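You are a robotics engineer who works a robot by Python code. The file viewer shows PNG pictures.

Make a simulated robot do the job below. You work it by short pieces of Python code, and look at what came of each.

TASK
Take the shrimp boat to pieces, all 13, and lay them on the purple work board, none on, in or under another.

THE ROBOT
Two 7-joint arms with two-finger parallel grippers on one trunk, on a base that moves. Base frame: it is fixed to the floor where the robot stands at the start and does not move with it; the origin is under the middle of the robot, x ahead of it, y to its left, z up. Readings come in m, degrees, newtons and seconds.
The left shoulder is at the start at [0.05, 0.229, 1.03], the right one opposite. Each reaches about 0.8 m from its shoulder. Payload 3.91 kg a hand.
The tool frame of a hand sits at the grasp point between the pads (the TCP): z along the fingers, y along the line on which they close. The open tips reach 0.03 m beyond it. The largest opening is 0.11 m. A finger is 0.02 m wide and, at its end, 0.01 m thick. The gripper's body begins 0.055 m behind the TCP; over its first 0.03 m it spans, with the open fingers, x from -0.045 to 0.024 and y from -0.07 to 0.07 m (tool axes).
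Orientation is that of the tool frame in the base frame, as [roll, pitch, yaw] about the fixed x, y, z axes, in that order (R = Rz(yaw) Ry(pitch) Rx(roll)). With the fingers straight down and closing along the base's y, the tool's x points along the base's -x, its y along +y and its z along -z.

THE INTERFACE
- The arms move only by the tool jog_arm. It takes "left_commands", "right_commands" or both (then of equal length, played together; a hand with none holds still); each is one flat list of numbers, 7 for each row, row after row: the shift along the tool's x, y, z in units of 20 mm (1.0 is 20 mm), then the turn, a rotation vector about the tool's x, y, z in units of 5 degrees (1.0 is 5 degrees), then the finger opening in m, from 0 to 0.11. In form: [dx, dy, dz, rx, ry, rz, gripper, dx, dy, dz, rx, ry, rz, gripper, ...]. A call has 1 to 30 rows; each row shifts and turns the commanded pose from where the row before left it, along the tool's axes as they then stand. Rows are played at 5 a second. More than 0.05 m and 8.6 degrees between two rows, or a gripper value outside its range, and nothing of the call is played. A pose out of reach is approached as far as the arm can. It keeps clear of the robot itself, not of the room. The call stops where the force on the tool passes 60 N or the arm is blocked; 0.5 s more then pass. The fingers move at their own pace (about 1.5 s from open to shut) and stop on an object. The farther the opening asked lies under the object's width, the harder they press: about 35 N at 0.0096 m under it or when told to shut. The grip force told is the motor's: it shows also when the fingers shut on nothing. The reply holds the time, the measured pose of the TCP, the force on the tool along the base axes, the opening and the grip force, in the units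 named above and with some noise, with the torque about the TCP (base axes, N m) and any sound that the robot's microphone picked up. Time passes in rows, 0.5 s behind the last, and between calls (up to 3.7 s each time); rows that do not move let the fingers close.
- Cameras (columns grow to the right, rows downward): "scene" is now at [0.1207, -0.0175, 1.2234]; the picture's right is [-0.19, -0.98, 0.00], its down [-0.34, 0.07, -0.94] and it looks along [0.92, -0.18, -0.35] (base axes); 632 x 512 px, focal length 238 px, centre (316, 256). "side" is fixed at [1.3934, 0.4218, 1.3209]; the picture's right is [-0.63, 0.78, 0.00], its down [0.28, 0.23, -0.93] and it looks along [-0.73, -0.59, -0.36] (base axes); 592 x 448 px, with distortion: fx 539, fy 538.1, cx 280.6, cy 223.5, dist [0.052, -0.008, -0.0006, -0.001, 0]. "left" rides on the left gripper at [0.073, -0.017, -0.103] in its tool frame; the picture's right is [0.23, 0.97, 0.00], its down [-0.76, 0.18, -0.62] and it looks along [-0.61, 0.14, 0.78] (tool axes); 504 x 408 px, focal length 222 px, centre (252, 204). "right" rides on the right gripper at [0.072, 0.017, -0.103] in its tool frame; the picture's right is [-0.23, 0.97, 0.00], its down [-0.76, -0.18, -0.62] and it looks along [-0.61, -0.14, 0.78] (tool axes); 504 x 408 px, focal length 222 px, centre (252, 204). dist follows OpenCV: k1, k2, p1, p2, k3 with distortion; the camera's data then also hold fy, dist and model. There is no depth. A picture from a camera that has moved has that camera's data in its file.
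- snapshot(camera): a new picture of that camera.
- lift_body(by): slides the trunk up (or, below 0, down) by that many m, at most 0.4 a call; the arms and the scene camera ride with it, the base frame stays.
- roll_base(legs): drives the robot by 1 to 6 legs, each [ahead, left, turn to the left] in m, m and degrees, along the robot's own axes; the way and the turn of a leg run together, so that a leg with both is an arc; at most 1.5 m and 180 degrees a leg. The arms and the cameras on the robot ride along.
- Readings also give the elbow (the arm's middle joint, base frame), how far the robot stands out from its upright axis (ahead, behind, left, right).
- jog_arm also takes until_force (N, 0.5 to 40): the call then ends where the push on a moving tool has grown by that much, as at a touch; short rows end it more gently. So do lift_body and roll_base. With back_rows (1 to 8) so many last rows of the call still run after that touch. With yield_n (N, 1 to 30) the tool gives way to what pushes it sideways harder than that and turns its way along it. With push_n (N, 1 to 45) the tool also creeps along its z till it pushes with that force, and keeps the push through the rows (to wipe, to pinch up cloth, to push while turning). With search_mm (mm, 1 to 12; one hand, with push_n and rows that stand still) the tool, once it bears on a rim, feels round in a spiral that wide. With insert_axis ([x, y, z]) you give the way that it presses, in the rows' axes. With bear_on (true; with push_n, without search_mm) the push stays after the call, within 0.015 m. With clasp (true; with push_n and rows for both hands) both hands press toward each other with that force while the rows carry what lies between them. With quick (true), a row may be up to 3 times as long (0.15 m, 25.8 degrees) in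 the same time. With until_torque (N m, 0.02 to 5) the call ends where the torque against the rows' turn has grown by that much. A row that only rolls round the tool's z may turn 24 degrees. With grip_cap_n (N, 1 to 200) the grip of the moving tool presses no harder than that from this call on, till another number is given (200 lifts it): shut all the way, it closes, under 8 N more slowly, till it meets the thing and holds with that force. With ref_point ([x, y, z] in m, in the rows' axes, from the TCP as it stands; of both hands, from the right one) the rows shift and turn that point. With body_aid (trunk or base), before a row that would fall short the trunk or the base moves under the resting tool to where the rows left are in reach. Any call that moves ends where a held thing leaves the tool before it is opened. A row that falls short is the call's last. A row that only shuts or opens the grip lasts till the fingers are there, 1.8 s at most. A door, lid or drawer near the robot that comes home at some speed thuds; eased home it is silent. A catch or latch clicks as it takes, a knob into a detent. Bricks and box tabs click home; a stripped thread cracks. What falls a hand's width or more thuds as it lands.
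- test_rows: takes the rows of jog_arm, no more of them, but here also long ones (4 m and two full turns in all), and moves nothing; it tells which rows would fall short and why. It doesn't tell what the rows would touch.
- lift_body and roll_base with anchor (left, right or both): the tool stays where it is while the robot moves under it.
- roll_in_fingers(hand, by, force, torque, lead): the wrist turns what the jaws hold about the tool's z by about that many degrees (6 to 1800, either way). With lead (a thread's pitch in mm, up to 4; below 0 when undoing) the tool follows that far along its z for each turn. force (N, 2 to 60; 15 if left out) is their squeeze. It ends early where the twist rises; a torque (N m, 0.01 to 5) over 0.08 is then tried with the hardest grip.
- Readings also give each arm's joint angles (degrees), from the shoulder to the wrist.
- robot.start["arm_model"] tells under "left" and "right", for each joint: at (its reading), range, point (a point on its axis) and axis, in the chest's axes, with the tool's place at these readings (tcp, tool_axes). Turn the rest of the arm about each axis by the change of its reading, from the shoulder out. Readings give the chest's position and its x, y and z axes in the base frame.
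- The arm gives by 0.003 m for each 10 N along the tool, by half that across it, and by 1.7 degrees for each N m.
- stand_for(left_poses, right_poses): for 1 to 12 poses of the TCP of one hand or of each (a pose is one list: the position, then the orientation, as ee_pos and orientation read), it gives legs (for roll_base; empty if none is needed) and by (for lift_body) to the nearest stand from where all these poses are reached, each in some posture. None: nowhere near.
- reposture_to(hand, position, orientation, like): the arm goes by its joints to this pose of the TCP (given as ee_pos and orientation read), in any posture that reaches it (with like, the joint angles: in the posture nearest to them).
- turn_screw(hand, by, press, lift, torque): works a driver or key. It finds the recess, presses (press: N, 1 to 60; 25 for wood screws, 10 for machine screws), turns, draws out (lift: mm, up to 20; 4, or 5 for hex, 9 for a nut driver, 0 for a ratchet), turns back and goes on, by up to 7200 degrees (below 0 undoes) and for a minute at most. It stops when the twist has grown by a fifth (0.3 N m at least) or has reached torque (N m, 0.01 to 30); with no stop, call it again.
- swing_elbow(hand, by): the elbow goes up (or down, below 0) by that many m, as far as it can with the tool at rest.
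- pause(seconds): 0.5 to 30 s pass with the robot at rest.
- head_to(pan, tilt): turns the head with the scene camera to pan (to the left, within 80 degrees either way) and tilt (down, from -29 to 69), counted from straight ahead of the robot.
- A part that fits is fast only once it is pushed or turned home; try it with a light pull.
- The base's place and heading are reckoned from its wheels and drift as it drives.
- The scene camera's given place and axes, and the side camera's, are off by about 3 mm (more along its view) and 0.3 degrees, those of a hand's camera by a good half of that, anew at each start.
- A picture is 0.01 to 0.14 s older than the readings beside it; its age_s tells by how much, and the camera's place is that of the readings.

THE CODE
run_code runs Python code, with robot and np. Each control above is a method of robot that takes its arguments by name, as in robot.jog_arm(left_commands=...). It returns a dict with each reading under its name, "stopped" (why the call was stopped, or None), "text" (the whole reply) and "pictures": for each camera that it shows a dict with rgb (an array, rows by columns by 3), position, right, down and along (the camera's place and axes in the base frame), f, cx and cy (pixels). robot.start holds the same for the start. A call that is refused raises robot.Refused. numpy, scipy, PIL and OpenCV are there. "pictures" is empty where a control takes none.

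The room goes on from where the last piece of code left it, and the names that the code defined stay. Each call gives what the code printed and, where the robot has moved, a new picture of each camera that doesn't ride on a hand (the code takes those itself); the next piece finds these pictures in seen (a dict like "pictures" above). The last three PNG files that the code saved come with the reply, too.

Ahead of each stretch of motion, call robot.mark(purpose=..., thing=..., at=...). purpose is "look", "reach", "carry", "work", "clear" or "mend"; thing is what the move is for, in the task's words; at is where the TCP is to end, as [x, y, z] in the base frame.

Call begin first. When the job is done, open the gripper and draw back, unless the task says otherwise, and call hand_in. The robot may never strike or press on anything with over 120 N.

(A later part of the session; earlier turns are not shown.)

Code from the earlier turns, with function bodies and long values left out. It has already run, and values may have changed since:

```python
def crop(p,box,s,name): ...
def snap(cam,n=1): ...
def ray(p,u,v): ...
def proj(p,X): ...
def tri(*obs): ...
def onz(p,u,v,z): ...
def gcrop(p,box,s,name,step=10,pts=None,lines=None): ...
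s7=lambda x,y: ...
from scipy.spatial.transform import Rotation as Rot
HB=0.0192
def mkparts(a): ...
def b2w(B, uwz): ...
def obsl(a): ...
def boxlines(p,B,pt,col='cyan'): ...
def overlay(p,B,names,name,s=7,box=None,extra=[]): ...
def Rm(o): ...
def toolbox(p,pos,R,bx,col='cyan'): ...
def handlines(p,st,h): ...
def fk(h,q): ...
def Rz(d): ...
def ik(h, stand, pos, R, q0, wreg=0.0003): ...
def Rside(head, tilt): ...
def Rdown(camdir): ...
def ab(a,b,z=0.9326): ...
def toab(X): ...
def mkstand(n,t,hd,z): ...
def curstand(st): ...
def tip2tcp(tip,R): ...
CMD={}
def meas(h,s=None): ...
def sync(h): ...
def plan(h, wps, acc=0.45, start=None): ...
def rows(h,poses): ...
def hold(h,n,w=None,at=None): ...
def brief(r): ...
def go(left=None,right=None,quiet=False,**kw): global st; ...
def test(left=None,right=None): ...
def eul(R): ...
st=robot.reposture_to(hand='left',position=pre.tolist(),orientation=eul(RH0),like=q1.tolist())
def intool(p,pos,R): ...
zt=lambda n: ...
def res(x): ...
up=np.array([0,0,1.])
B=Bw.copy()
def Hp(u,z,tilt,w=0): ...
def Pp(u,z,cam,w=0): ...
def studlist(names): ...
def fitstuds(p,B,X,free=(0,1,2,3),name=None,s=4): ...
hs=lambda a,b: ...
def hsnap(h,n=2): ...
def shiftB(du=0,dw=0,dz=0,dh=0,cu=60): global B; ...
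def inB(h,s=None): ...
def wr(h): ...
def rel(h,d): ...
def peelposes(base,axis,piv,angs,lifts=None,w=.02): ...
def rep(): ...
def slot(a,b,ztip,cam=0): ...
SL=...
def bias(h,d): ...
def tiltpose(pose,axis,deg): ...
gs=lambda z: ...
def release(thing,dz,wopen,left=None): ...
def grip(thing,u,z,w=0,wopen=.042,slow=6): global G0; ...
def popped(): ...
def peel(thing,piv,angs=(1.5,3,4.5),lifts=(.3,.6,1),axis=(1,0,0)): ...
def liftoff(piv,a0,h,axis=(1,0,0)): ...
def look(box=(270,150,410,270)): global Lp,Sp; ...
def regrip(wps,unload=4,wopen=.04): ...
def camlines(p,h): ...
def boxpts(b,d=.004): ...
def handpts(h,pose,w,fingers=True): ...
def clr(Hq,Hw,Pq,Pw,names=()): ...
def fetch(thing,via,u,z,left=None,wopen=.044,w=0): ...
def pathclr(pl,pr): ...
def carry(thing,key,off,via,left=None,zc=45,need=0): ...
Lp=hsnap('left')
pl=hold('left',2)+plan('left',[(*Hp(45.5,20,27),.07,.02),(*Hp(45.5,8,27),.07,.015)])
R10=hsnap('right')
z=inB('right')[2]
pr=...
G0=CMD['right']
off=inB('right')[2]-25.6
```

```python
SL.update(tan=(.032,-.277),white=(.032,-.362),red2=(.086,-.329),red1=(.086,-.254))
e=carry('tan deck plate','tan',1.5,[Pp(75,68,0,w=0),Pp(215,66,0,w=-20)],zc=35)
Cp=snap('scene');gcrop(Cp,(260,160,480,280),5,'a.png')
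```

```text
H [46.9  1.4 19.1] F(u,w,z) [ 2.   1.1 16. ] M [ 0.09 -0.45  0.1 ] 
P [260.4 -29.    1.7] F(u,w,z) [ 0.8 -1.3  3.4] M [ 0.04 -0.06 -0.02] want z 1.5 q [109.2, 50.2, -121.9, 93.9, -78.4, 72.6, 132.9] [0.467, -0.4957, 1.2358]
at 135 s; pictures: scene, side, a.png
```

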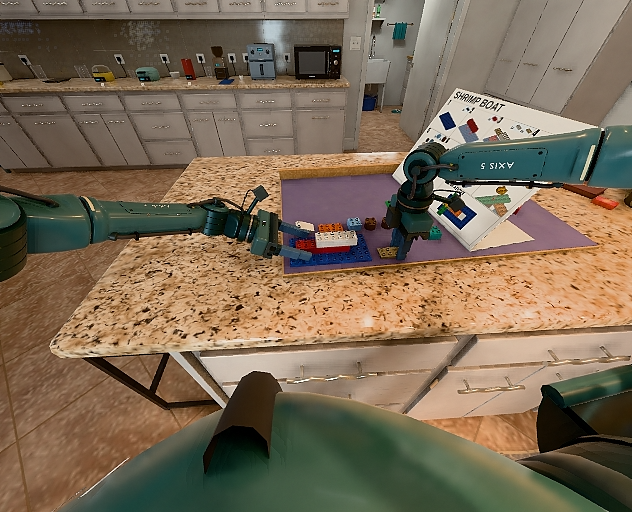

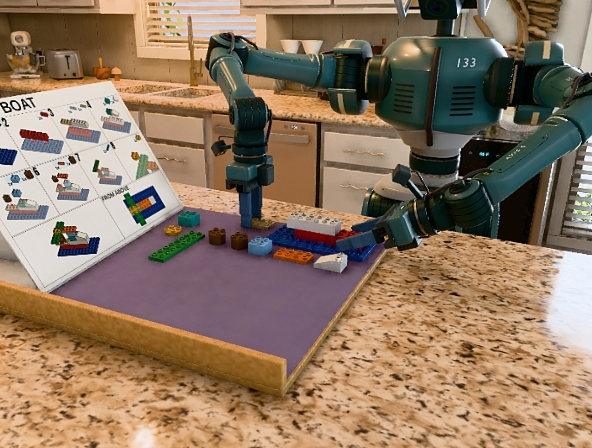

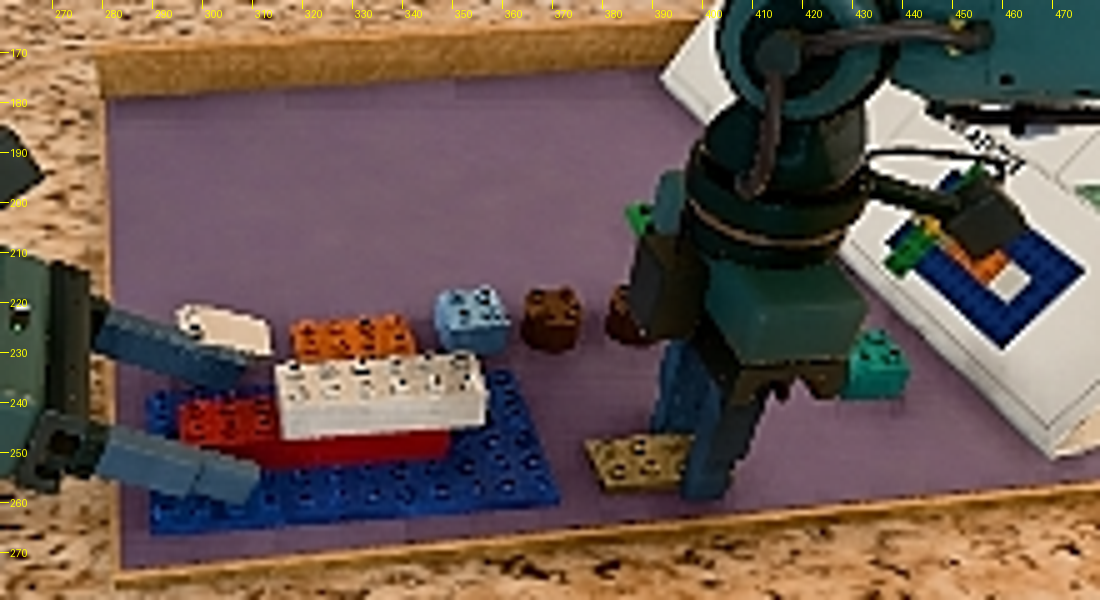

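```python
release('tan deck plate',0,.040)
fetch('long white brick',[Pp(200,72,0,w=-10),Pp(108,74,0,w=-.5)],108,55,w=-.5,left=plan('left',[(*rel('left',[0,0,-8]),.07,.012)]))
R10=hsnap('right');BR=fitstuds(R10,B,studlist([('white',hs(5,10),[-.5,.5]),('blue',hs(8,11),[-2.5,2.5,-1.5])]),name='c.png')
d=Rz(B[3]).T@(b2w(BR,[.108,0,0])-b2w(B,[.108,0,0]))*1000;print(d)
assert np.abs(d).max()<3.5
grip('long white brick',108,27.7,w=d[1]*.7+.3,wopen=.04);off=inB('right')[2]-25.6
def loads(zj=25.6):
    T=Rz(B[3]).T;F=-T@st['right_ft_force'];M=-T@st['right_moment'];rz=(inB('right')[2]+30-zj)/1000
    return F,M[0]-rz*F[1],M[0]-(rz+HB)*F[1],M
print(loads(),off)
```

```text
released at [260.4 -29.    1.3] ('F(u,w,z)', array([ 1.3, -0.3,  2.6]), 'M', array([-0.07, -0.01, -0.03]))
H [46.9  1.5 19. ] F(u,w,z) [-0.8  1.  29.6] M [-0.08 -0.66  0.  ] 0.0703 
P [107.9  -0.2  52.7]
fit [  0.6109  -0.0054   0.9311 -77.7081] shift u,w,z mm [-1.5 -2.4 -0.3] dhead 0.04 score 0.54
[-1.5121 -2.3906 -0.3275]
  H [46.9  1.5 19. ] F(u,w,z) [-0.6 -0.6 29.5] M [-0.08 -0.67  0.02] 
  P [107.3  -0.6  26.9] F(u,w,z) [0.5 0.4 0.3] M [-0.05 -0.03 -0.05] rot [-0.  -0.   0.1] w 0.0308 []
(array([-0.497 , -0.4037, -0.3   ]), np.float64(0.06021355350550723), np.float64(0.06796544760538743), array([0.0476, 0.0306, 0.05  ])) 1.2999999999999972
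at 140 s; pictures: scene, side, c.png
```

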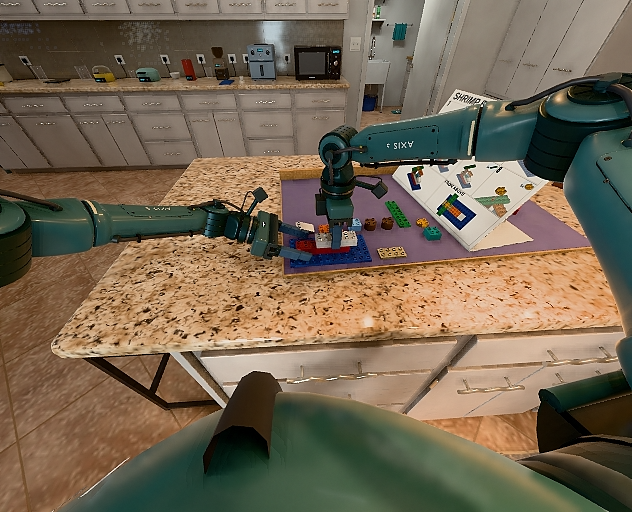

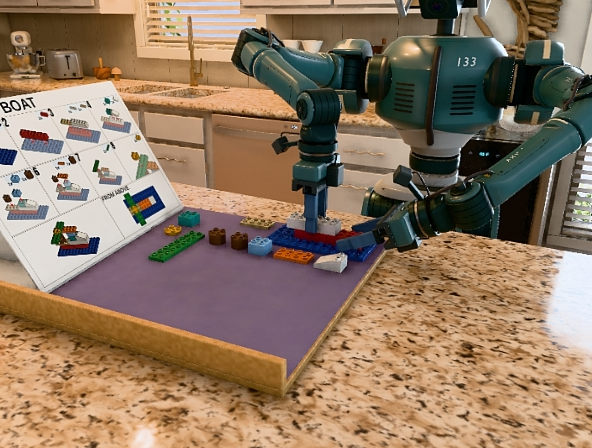

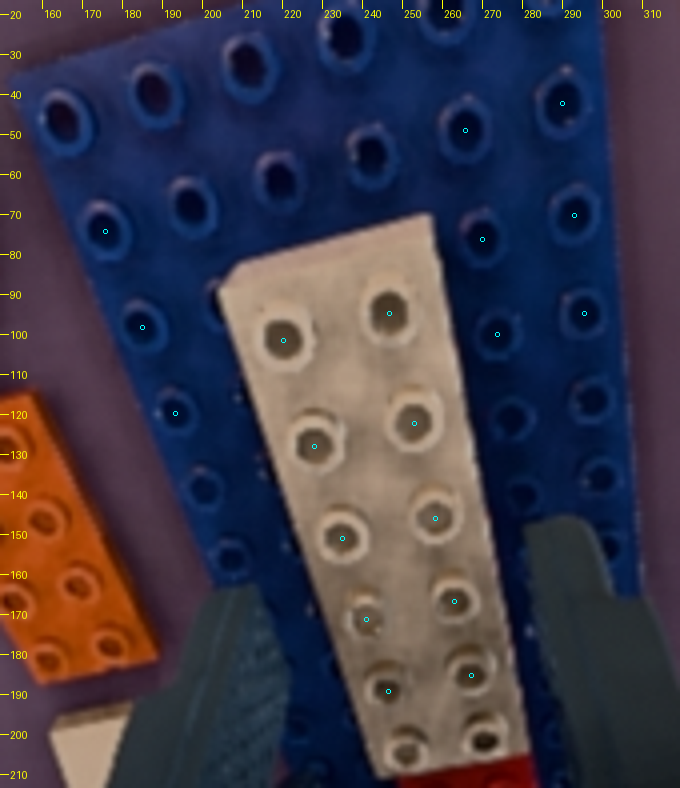

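```python
robot.mark(purpose='work',thing='long white brick',at=(G0[0]+.01*up).tolist())
th=0;dw=0;dz=0;F,M1,M2,M=loads()
def wpose(th,dw,dz): return (G0[0]+Rz(B[3])@[0,dw/1000,dz/1000],Rot.from_rotvec(Rz(B[3])@[np.radians(th),0,0]).as_matrix()@G0[1],.02)
for k in range(7):
    th+=.7;dz+=.15
    Ft=min(12,(max(M1,0)+.08)/.035);dw+=float(np.clip((Ft-F[1])/3,-.8,1.1))
    go(right=[wpose(th,dw,dz)]*3,quiet=True);F,M1,M2,M=loads()
    print(round(th,1),round(dw,1),'F',F.round(1),'M1 %.2f M2 %.2f'%(M1,M2),M.round(2),inB('right'),'H',inB('left'),[l for l in st['text'].split('\n') if 'heard' in l])
    if popped() or st['stopped']: break
rep();look()
```

```text
0.7 1.1 F [0.3 2.7 0.2] M1 0.02 M2 -0.03 [ 0.11 -0.16 -0.04] [107.3  -0.6  26.9] H [46.9  1.5 19. ] []
1.4 1.2 F [ 0.4  2.1 -0.4] M1 0.40 M2 0.36 [ 0.46 -0.05  0.05] [107.4  -0.6  26.9] H [46.9  1.5 19. ] []
2.1 2.3 F [-0.   5.4  0.1] M1 0.39 M2 0.29 [ 0.56 -0.13  0.03] [107.3  -0.6  27.1] H [46.8  1.5 19.1] ['heard: pop']
  H [46.8  1.5 19.1] F(u,w,z) [-0.4  1.  29.6] M [-0.04 -0.66 -0.03] 
  P [107.3  -0.6  27.1] F(u,w,z) [ 0.  -5.4 -0.1] M [-0.56  0.13 -0.03] rot [ 1.  -0.1  0.1] w 0.0306 ['heard: pop']
at 142 s; pictures: scene, side, a.png, b.png
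```

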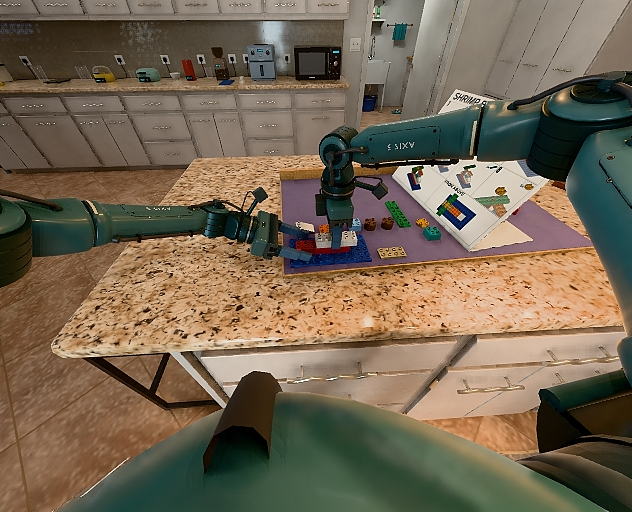

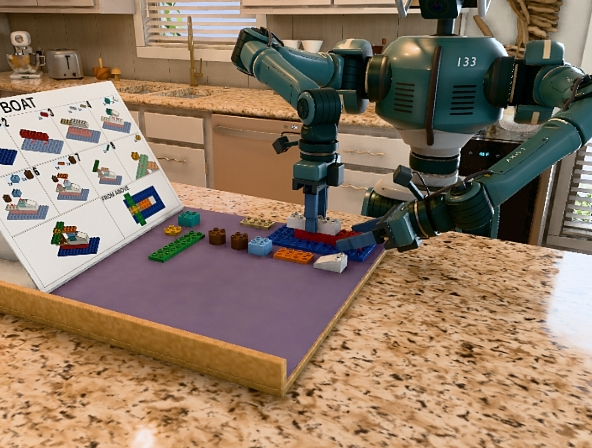

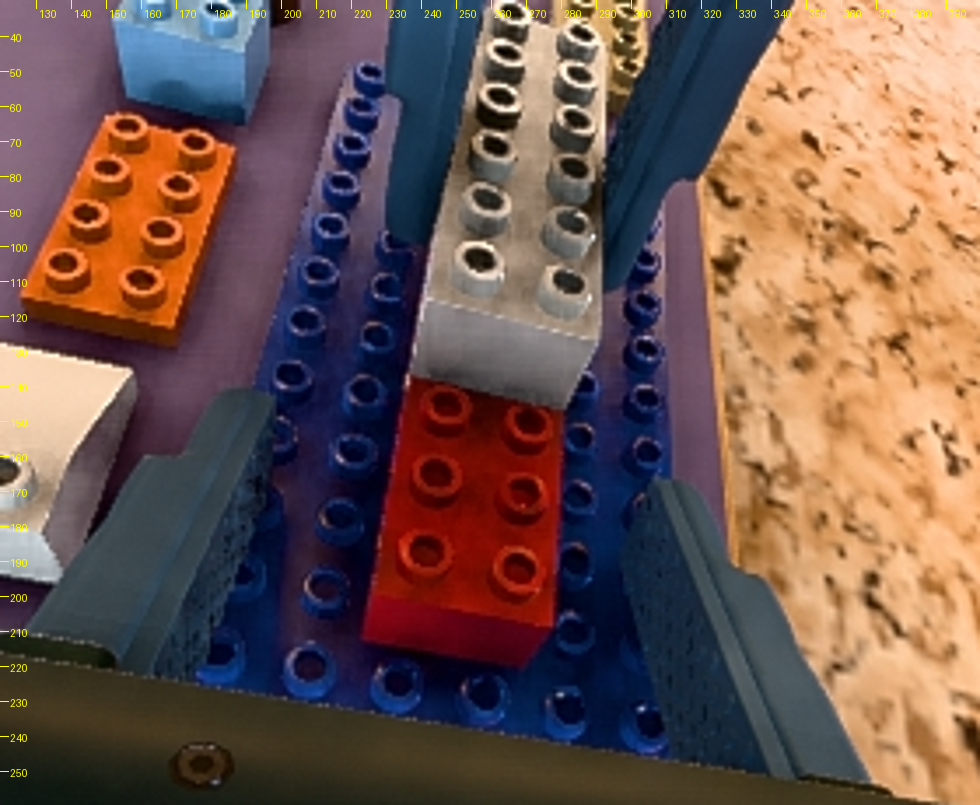

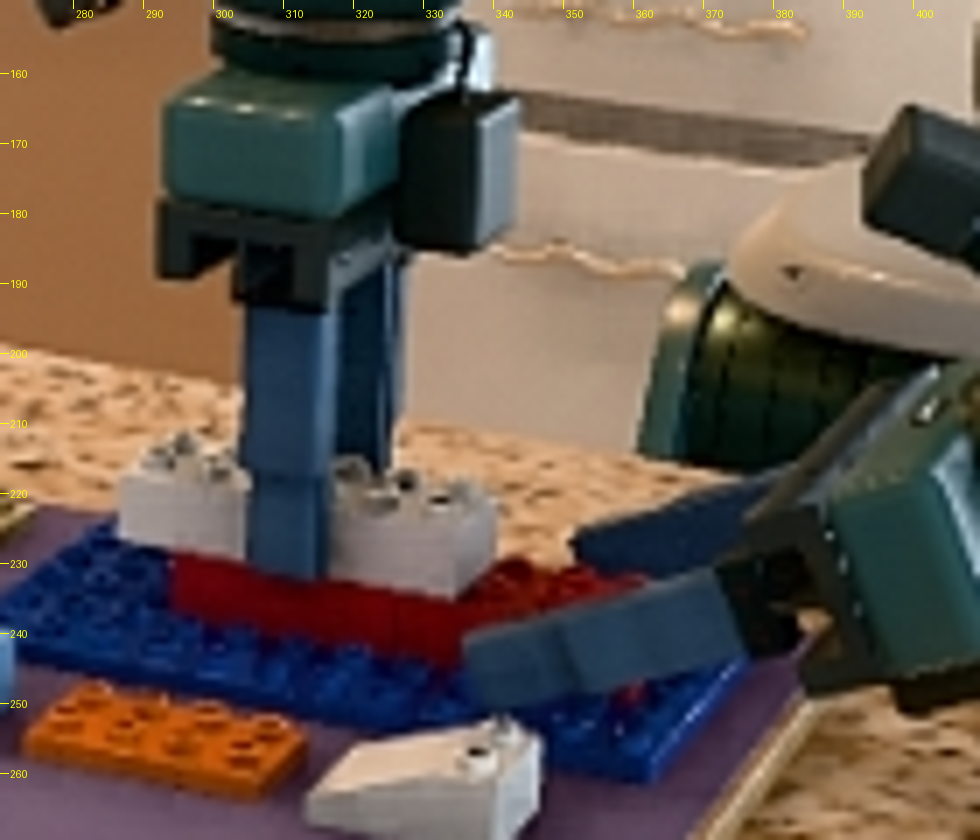

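```python
for k in range(3):
    th+=.9;dz+=.3
    dw+=float(np.clip((9-F[1])/3,-.8,.8))-.25
    go(right=[wpose(th,dw,dz)]*3,quiet=True);F,M1,M2,M=loads()
    print(round(th,1),round(dw,1),'F',F.round(1),'M1 %.2f M2 %.2f'%(M1,M2),M.round(2),inB('right'),'H',inB('left'),[l for l in st['text'].split('\n') if 'heard' in l])
    if st['stopped']: break
rep();look((280,200,380,270));gcrop(Lp,(215,70,310,165),10,'c.png')
```

```text
3.0 2.8 F [-0.5  8.6  1.2] M1 0.37 M2 0.20 [0.65 0.11 0.07] [107.9  -0.8  28.3] H [46.8  1.5 19.1] ['heard: pop']
3.9 2.7 F [-0.1 10.   0.6] M1 0.31 M2 0.12 [0.64 0.08 0.  ] [108.   -0.8  28.5] H [46.8  1.5 19.1] []
4.8 2.1 F [0.8 9.3 0.7] M1 0.38 M2 0.20 [0.68 0.12 0.1 ] [107.7  -1.3  27.4] H [46.8  1.5 19.1] []
  H [46.8  1.5 19.1] F(u,w,z) [ 0.8  0.9 28.8] M [-0.06 -0.67  0.04] 
  P [107.7  -1.3  27.4] F(u,w,z) [-0.8 -9.3 -0.7] M [-0.68 -0.12 -0.1 ] rot [ 3.5 -0.1  0.1] w 0.0306 []
at 144 s; pictures: scene, side, a.png, b.png, c.png
```

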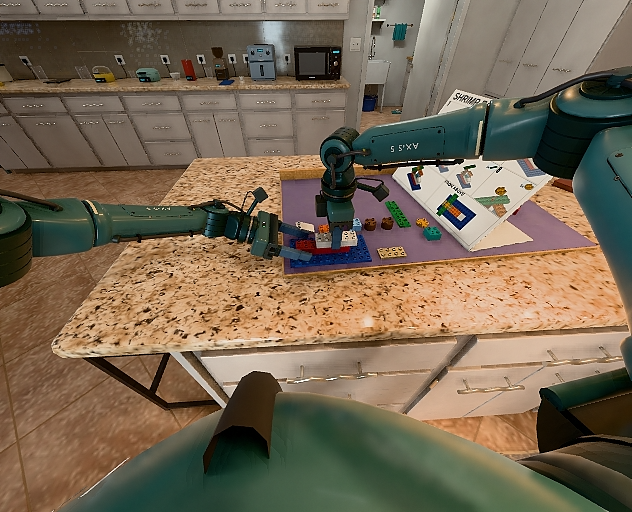

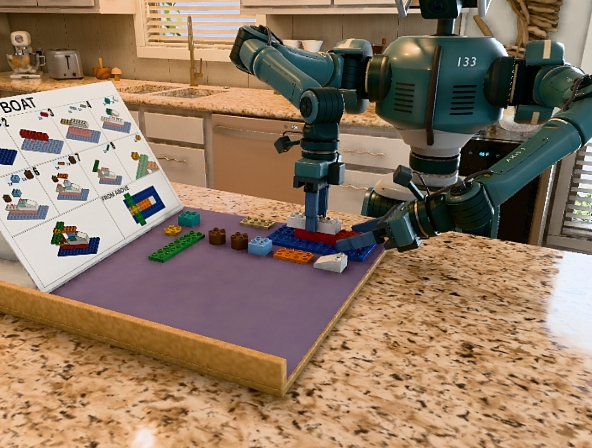

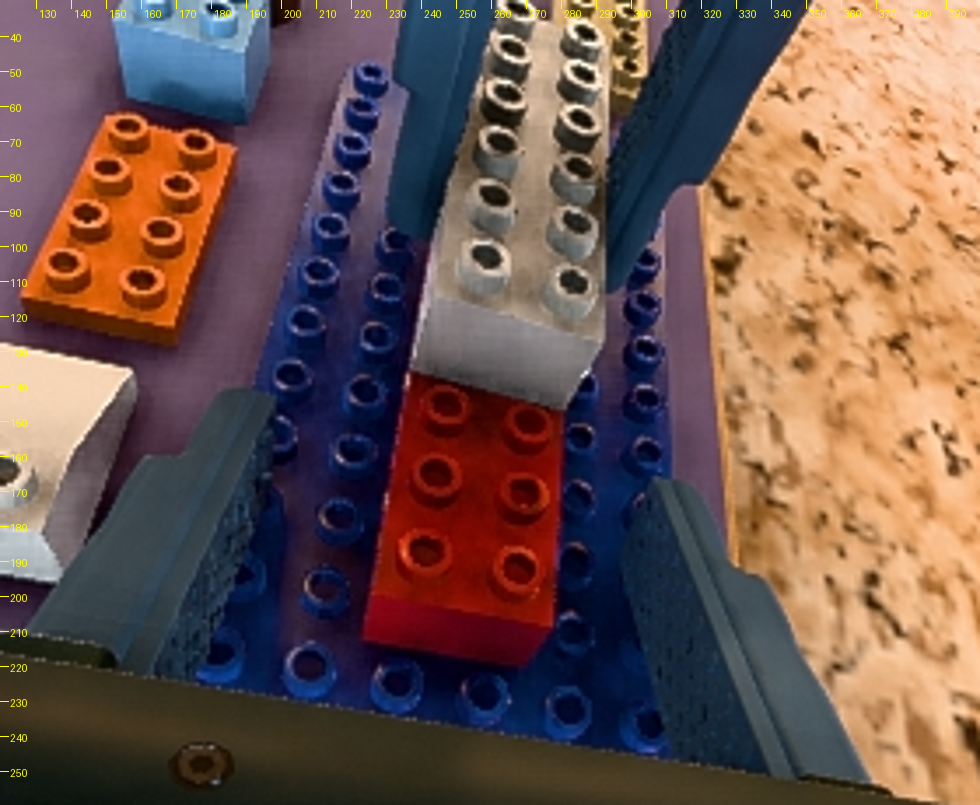

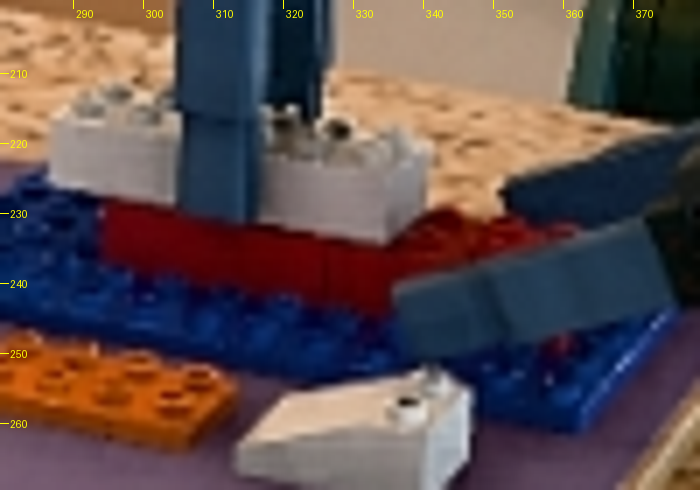

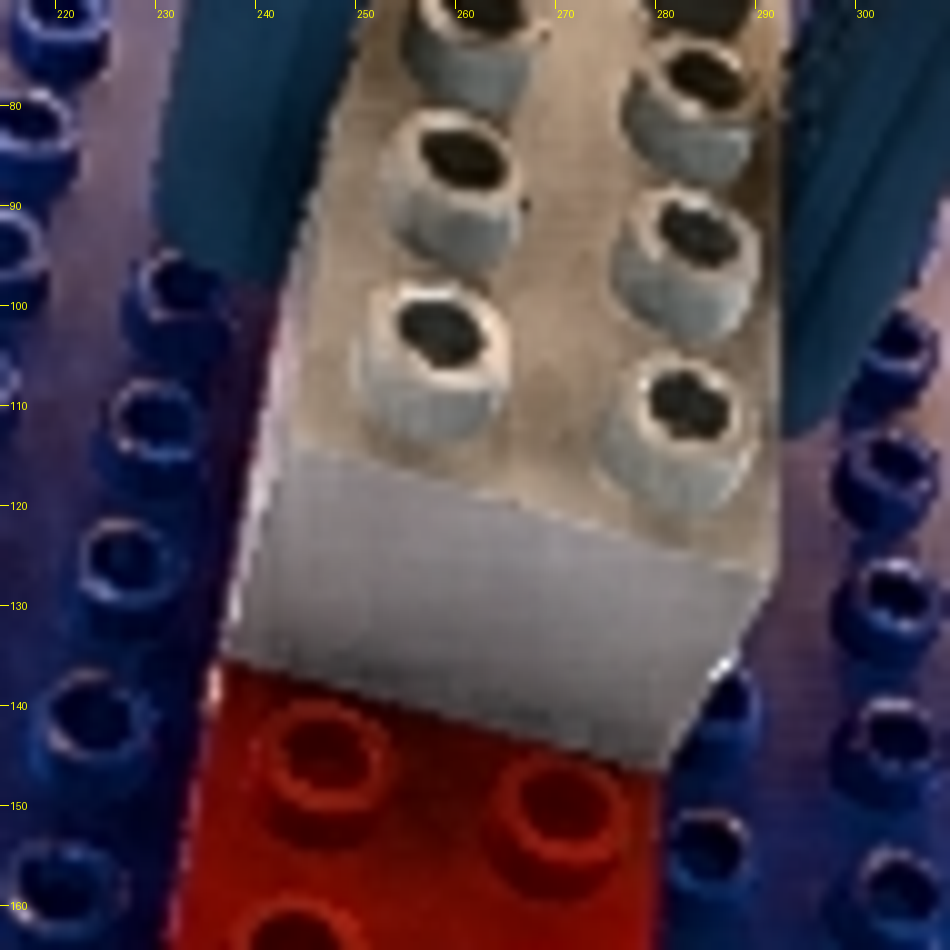

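```python
go(right=[wpose(5.3,-.5,2.6),wpose(5.3,-2.4,4.5),wpose(4.5,-2.6,7.5),wpose(2.5,-1.5,13),wpose(.8,-.4,20),wpose(0,0,24)],quiet=True);rep();look()
```

```text
H [47.2  2.1 19.6] F(u,w,z) [-2.5  1.1 31.1] M [-0.05 -0.65 -0.05] 
  P [108.6   0.1  54.5] F(u,w,z) [ 0.1  0.3 -0.5] M [0.01 0.01 0.  ] rot [0.2 0.2 0. ] w 0.0306 []
at 146 s; pictures: scene, side, a.png, b.png
```

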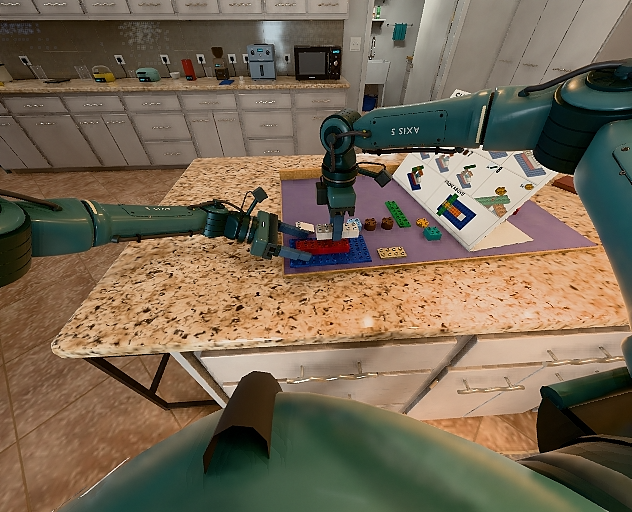

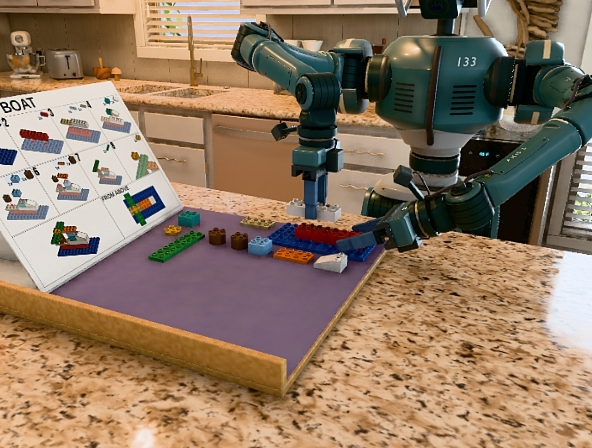

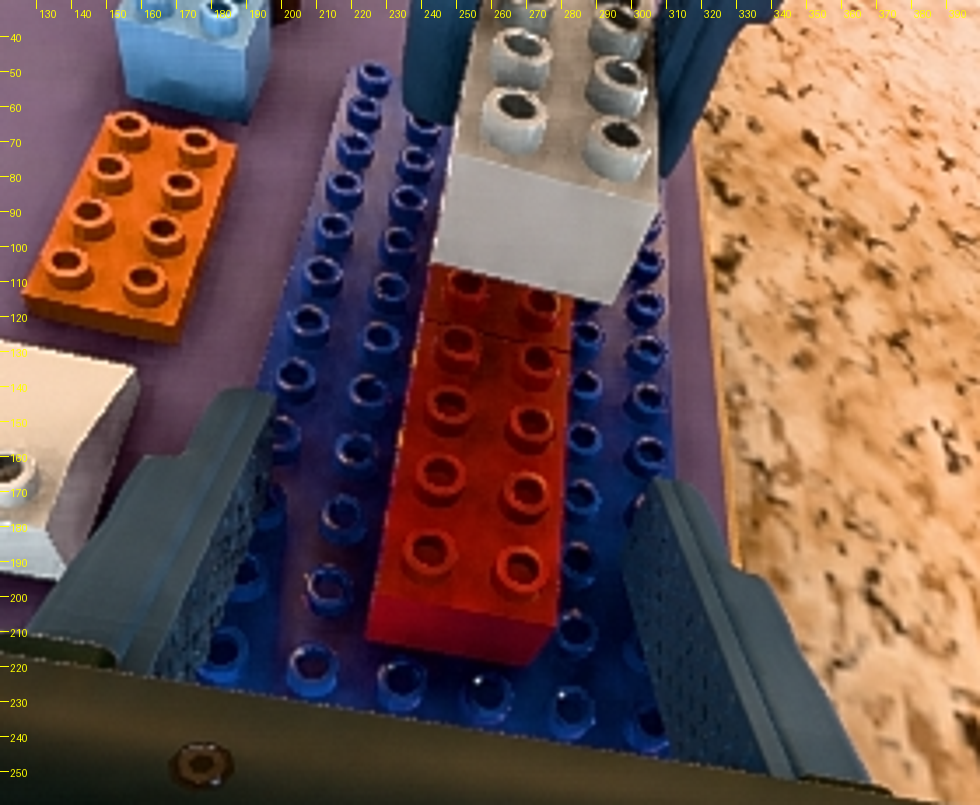

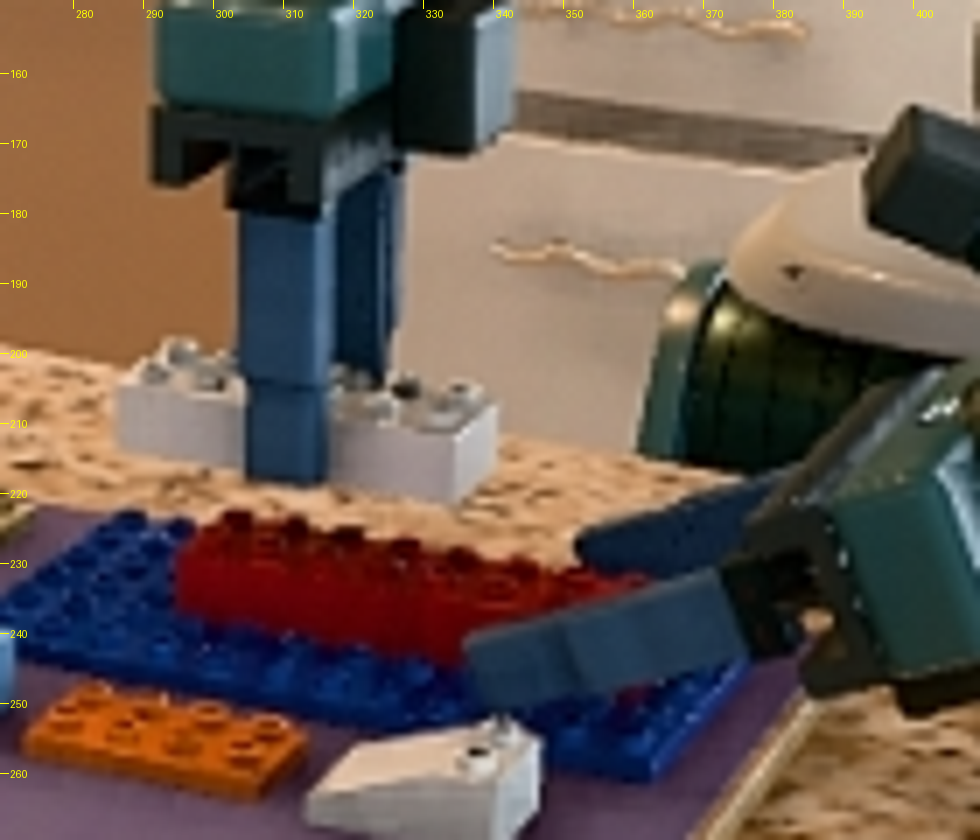

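```python
SL['white']=(.031,-.360)
e=carry('long white brick','white',1.6,[Pp(220,58,0,w=-25)],zc=40)
Cp=snap('scene');gcrop(Cp,(260,160,480,280),5,'a.png');Rp=hsnap('right');gcrop(Rp,(60,0,420,230),3,'b.png')
```

```text
H [47.2  2.1 19.6] F(u,w,z) [-2.2  1.  29.8] M [-0.08 -0.61 -0.03] 
P [343.4 -29.2   0.9] F(u,w,z) [-0.8 -0.   1.2] M [ 0.03 -0.02  0.01] want z 1.6 q [110.3, 59.2, -123.2, 90.2, -79.5, 75.0, 120.7] [0.44, -0.5339, 1.2296]
at 148 s; pictures: scene, side, a.png, b.png
```

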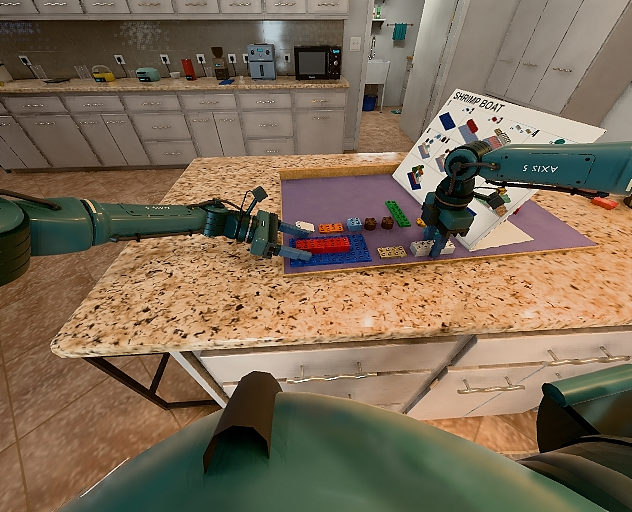

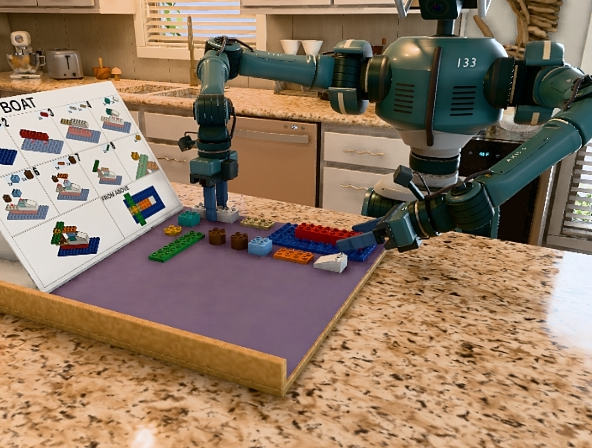

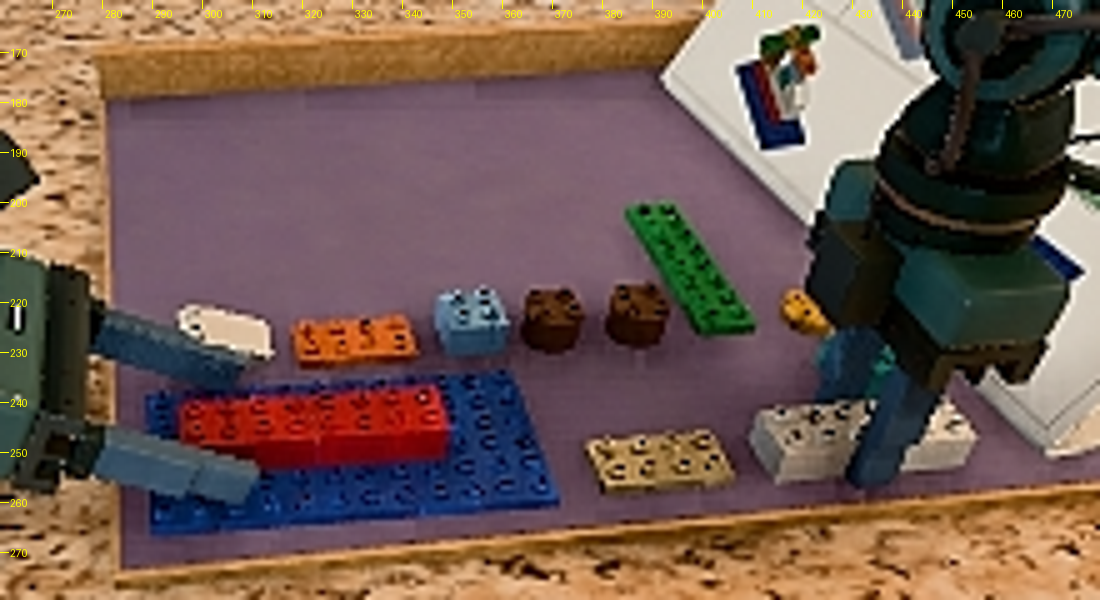

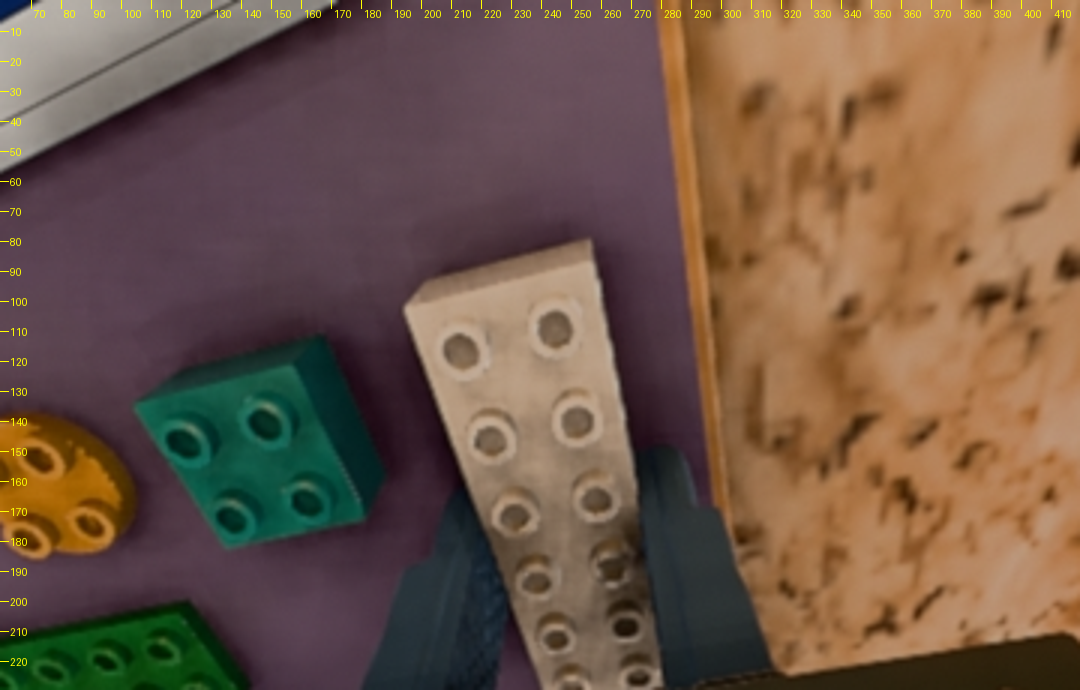

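```python
release('long white brick',0,.039)
fetch('forward red brick',[Pp(200,58,0,w=-10),Pp(112,58,0,w=-1)],112,37,w=-1)
R10=hsnap('right');BR=fitstuds(R10,B,studlist([('red2',hs(5,9),[-.5,.5]),('blue',hs(8,11),[-2.5,2.5,-1.5])]),name='c.png')
d=Rz(B[3]).T@(b2w(BR,[.112,0,0])-b2w(B,[.112,0,0]))*1000;print(d)
assert np.abs(d).max()<3.5
grip('forward red brick',112,14,w=d[1]*.7+.3,wopen=.04);off=inB('right')[2]-6.4
if peel('forward red brick',[0,-16,-7.5],angs=(1.3,2.6,3.9,5.2),lifts=(.2,.5,.8,1.1)): liftoff([0,-16,-7.5],5.2,32)
look();print(off)
```

```text
released at [343.6 -28.8   1.9] ('F(u,w,z)', array([1. , 0.8, 0.3]), 'M', array([ 0.02, -0.01, -0.02]))
H [47.2  2.1 19.6] F(u,w,z) [-1.7  1.1 28.7] M [-0.1  -0.68 -0.08] 0.0701 
P [111.7  -1.3  38. ]
fit [  0.6118  -0.0052   0.9316 -78.0974] shift u,w,z mm [-1.6 -2.3  0.2] dhead -0.35 score 0.46
[-1.606  -2.2072  0.1955]
  H [47.2  2.1 19.6] F(u,w,z) [-2.5  1.4 29.7] M [-0.06 -0.66 -0.06] 
  P [112.1  -1.6  13.4] F(u,w,z) [ 0.2 -0.5  0.3] M [-0.05  0.    0.01] rot [ 0.  -0.3  0.2] w 0.0304 []
  H [47.2  2.2 19.6] F(u,w,z) [-1.3  0.8 30.1] M [-0.06 -0.65 -0.02] 
  P [111.9  -2.1  13.8] F(u,w,z) [-2.5 -0.8 -3.7] M [-0.28 -0.19 -0.03] rot [ 4.6 -0.3  0.1] w 0.0304 ['heard: pop']
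  H [45.4  2.2 18.7] F(u,w,z) [-2.8  1.3 29.9] M [-0.04 -0.61 -0.1 ] 
  P [112.3  -1.8  46.9] F(u,w,z) [-1.1  1.   0.1] M [-0.01  0.01 -0.02] rot [0.4 0.1 0. ] w 0.0304 []
7.0
at 156 s; pictures: scene, side, c.png, a.png, b.png
```

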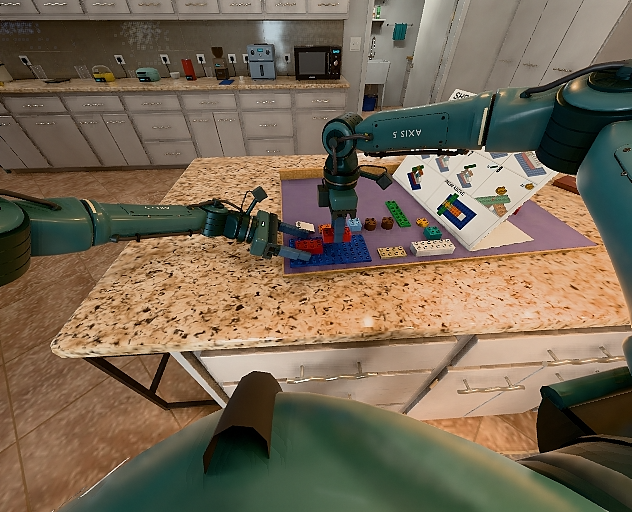

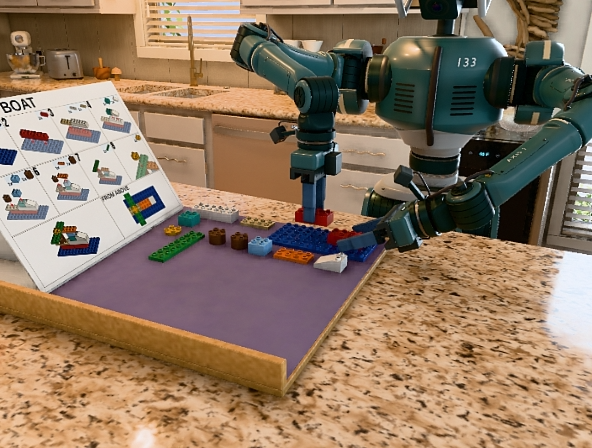

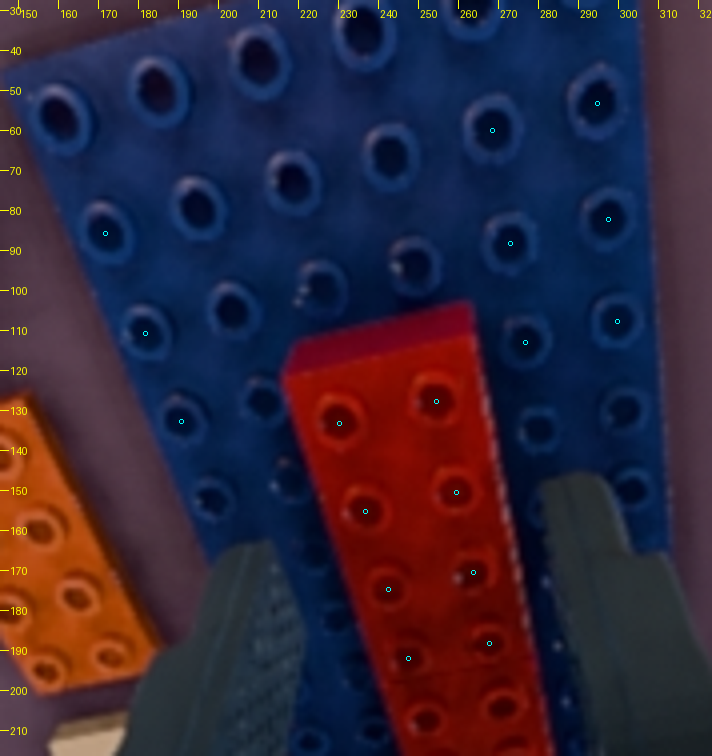

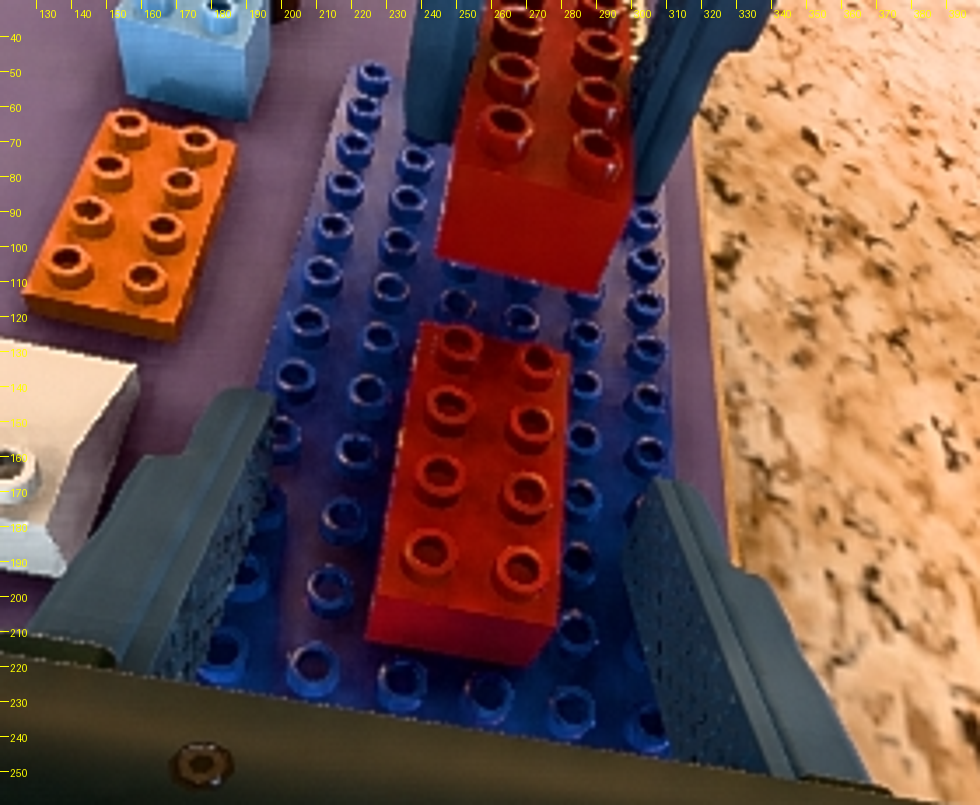

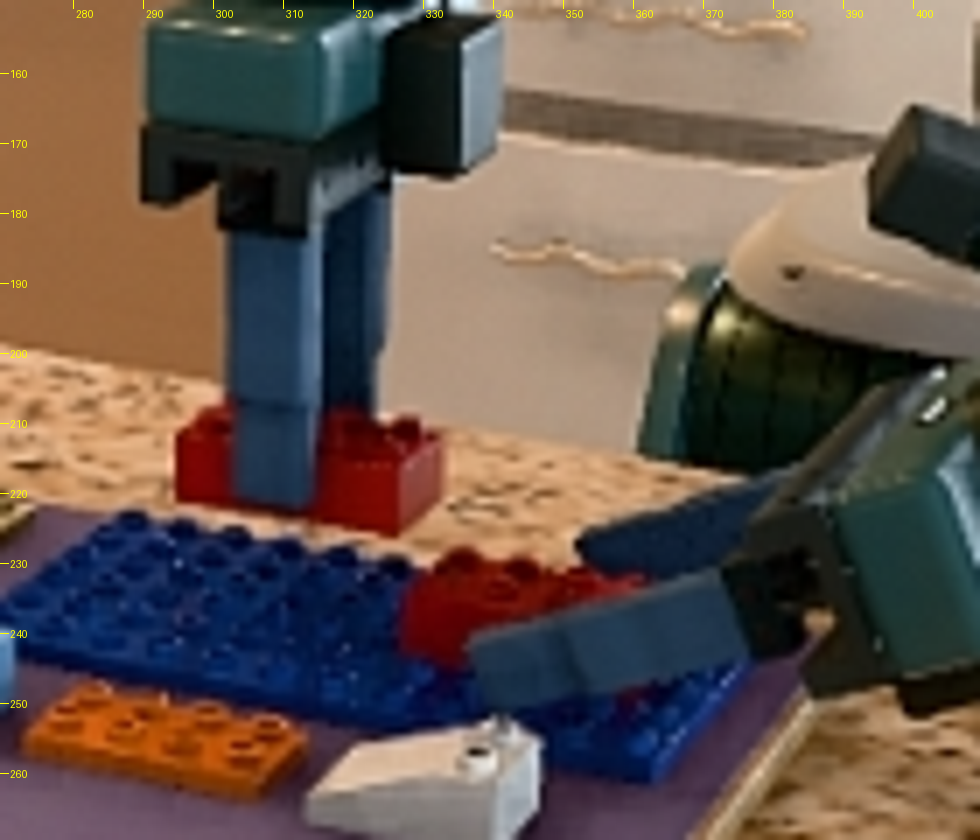

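```python
print(toab(b2w(BR,[.192,.03,0])))
SL['red2']=(.087,-.331)
e=carry('forward red brick','red2',7.0,[Pp(220,54,0,w=18)],zc=40)
Rp=hsnap('right');gcrop(Rp,(60,0,420,230),3,'b.png')
assert e<2
release('forward red brick',max(0,e+.5) if wr('right')[1][2]<1.5 else 0,.039)
fetch('rear red brick',[Pp(150,62,0,w=5),Pp(51,60,0,w=-1)],51,38,w=-1,wopen=.04)
R10=hsnap('right');BR=fitstuds(R10,B,studlist([('red1',hs(1,5),[-.5,.5]),('blue',hs(6,9),[-2.5,2.5,-1.5,.5,1.5])]),name='c.png')
d=Rz(B[3]).T@(b2w(BR,[.05,0,0])-b2w(B,[.05,0,0]))*1000;print(d,clr(meas('left'),.07,Pp(51,14,0,-1),.039))
```

```text
[ 0.0887 -0.2095]
H [45.5  2.1 18.7] F(u,w,z) [-1.3  1.3 29. ] M [-0.09 -0.6  -0.12] 
P [314.2  27.5   8. ] F(u,w,z) [-0.9 -1.9  5.4] M [-0.12 -0.15 -0.06] want z 7.0 q [105.3, 47.9, -119.3, 75.6, -75.6, 75.7, 117.4] [0.4748, -0.4792, 1.2243]
released at [314.1  27.8   7.5] ('F(u,w,z)', array([-0.1,  0.2,  0.2]), 'M', array([ 0.01, -0.02, -0.02]))
H [45.5  2.2 18.7] F(u,w,z) [-1.8 -0.  29.9] M [-0.08 -0.62 -0.15] 0.0703 
P [51.6 -3.  37.4]
fit [  0.6118  -0.0051   0.9302 -77.9143] shift u,w,z mm [-1.6 -1.8 -1.2] dhead -0.16 score 0.57
[-1.6359 -1.6582 -1.2144] {'hands': 2.3, 'bodies': 34.0, 'Hlow': 13.5}
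at 162 s; pictures: scene, side, b.png, c.png
```

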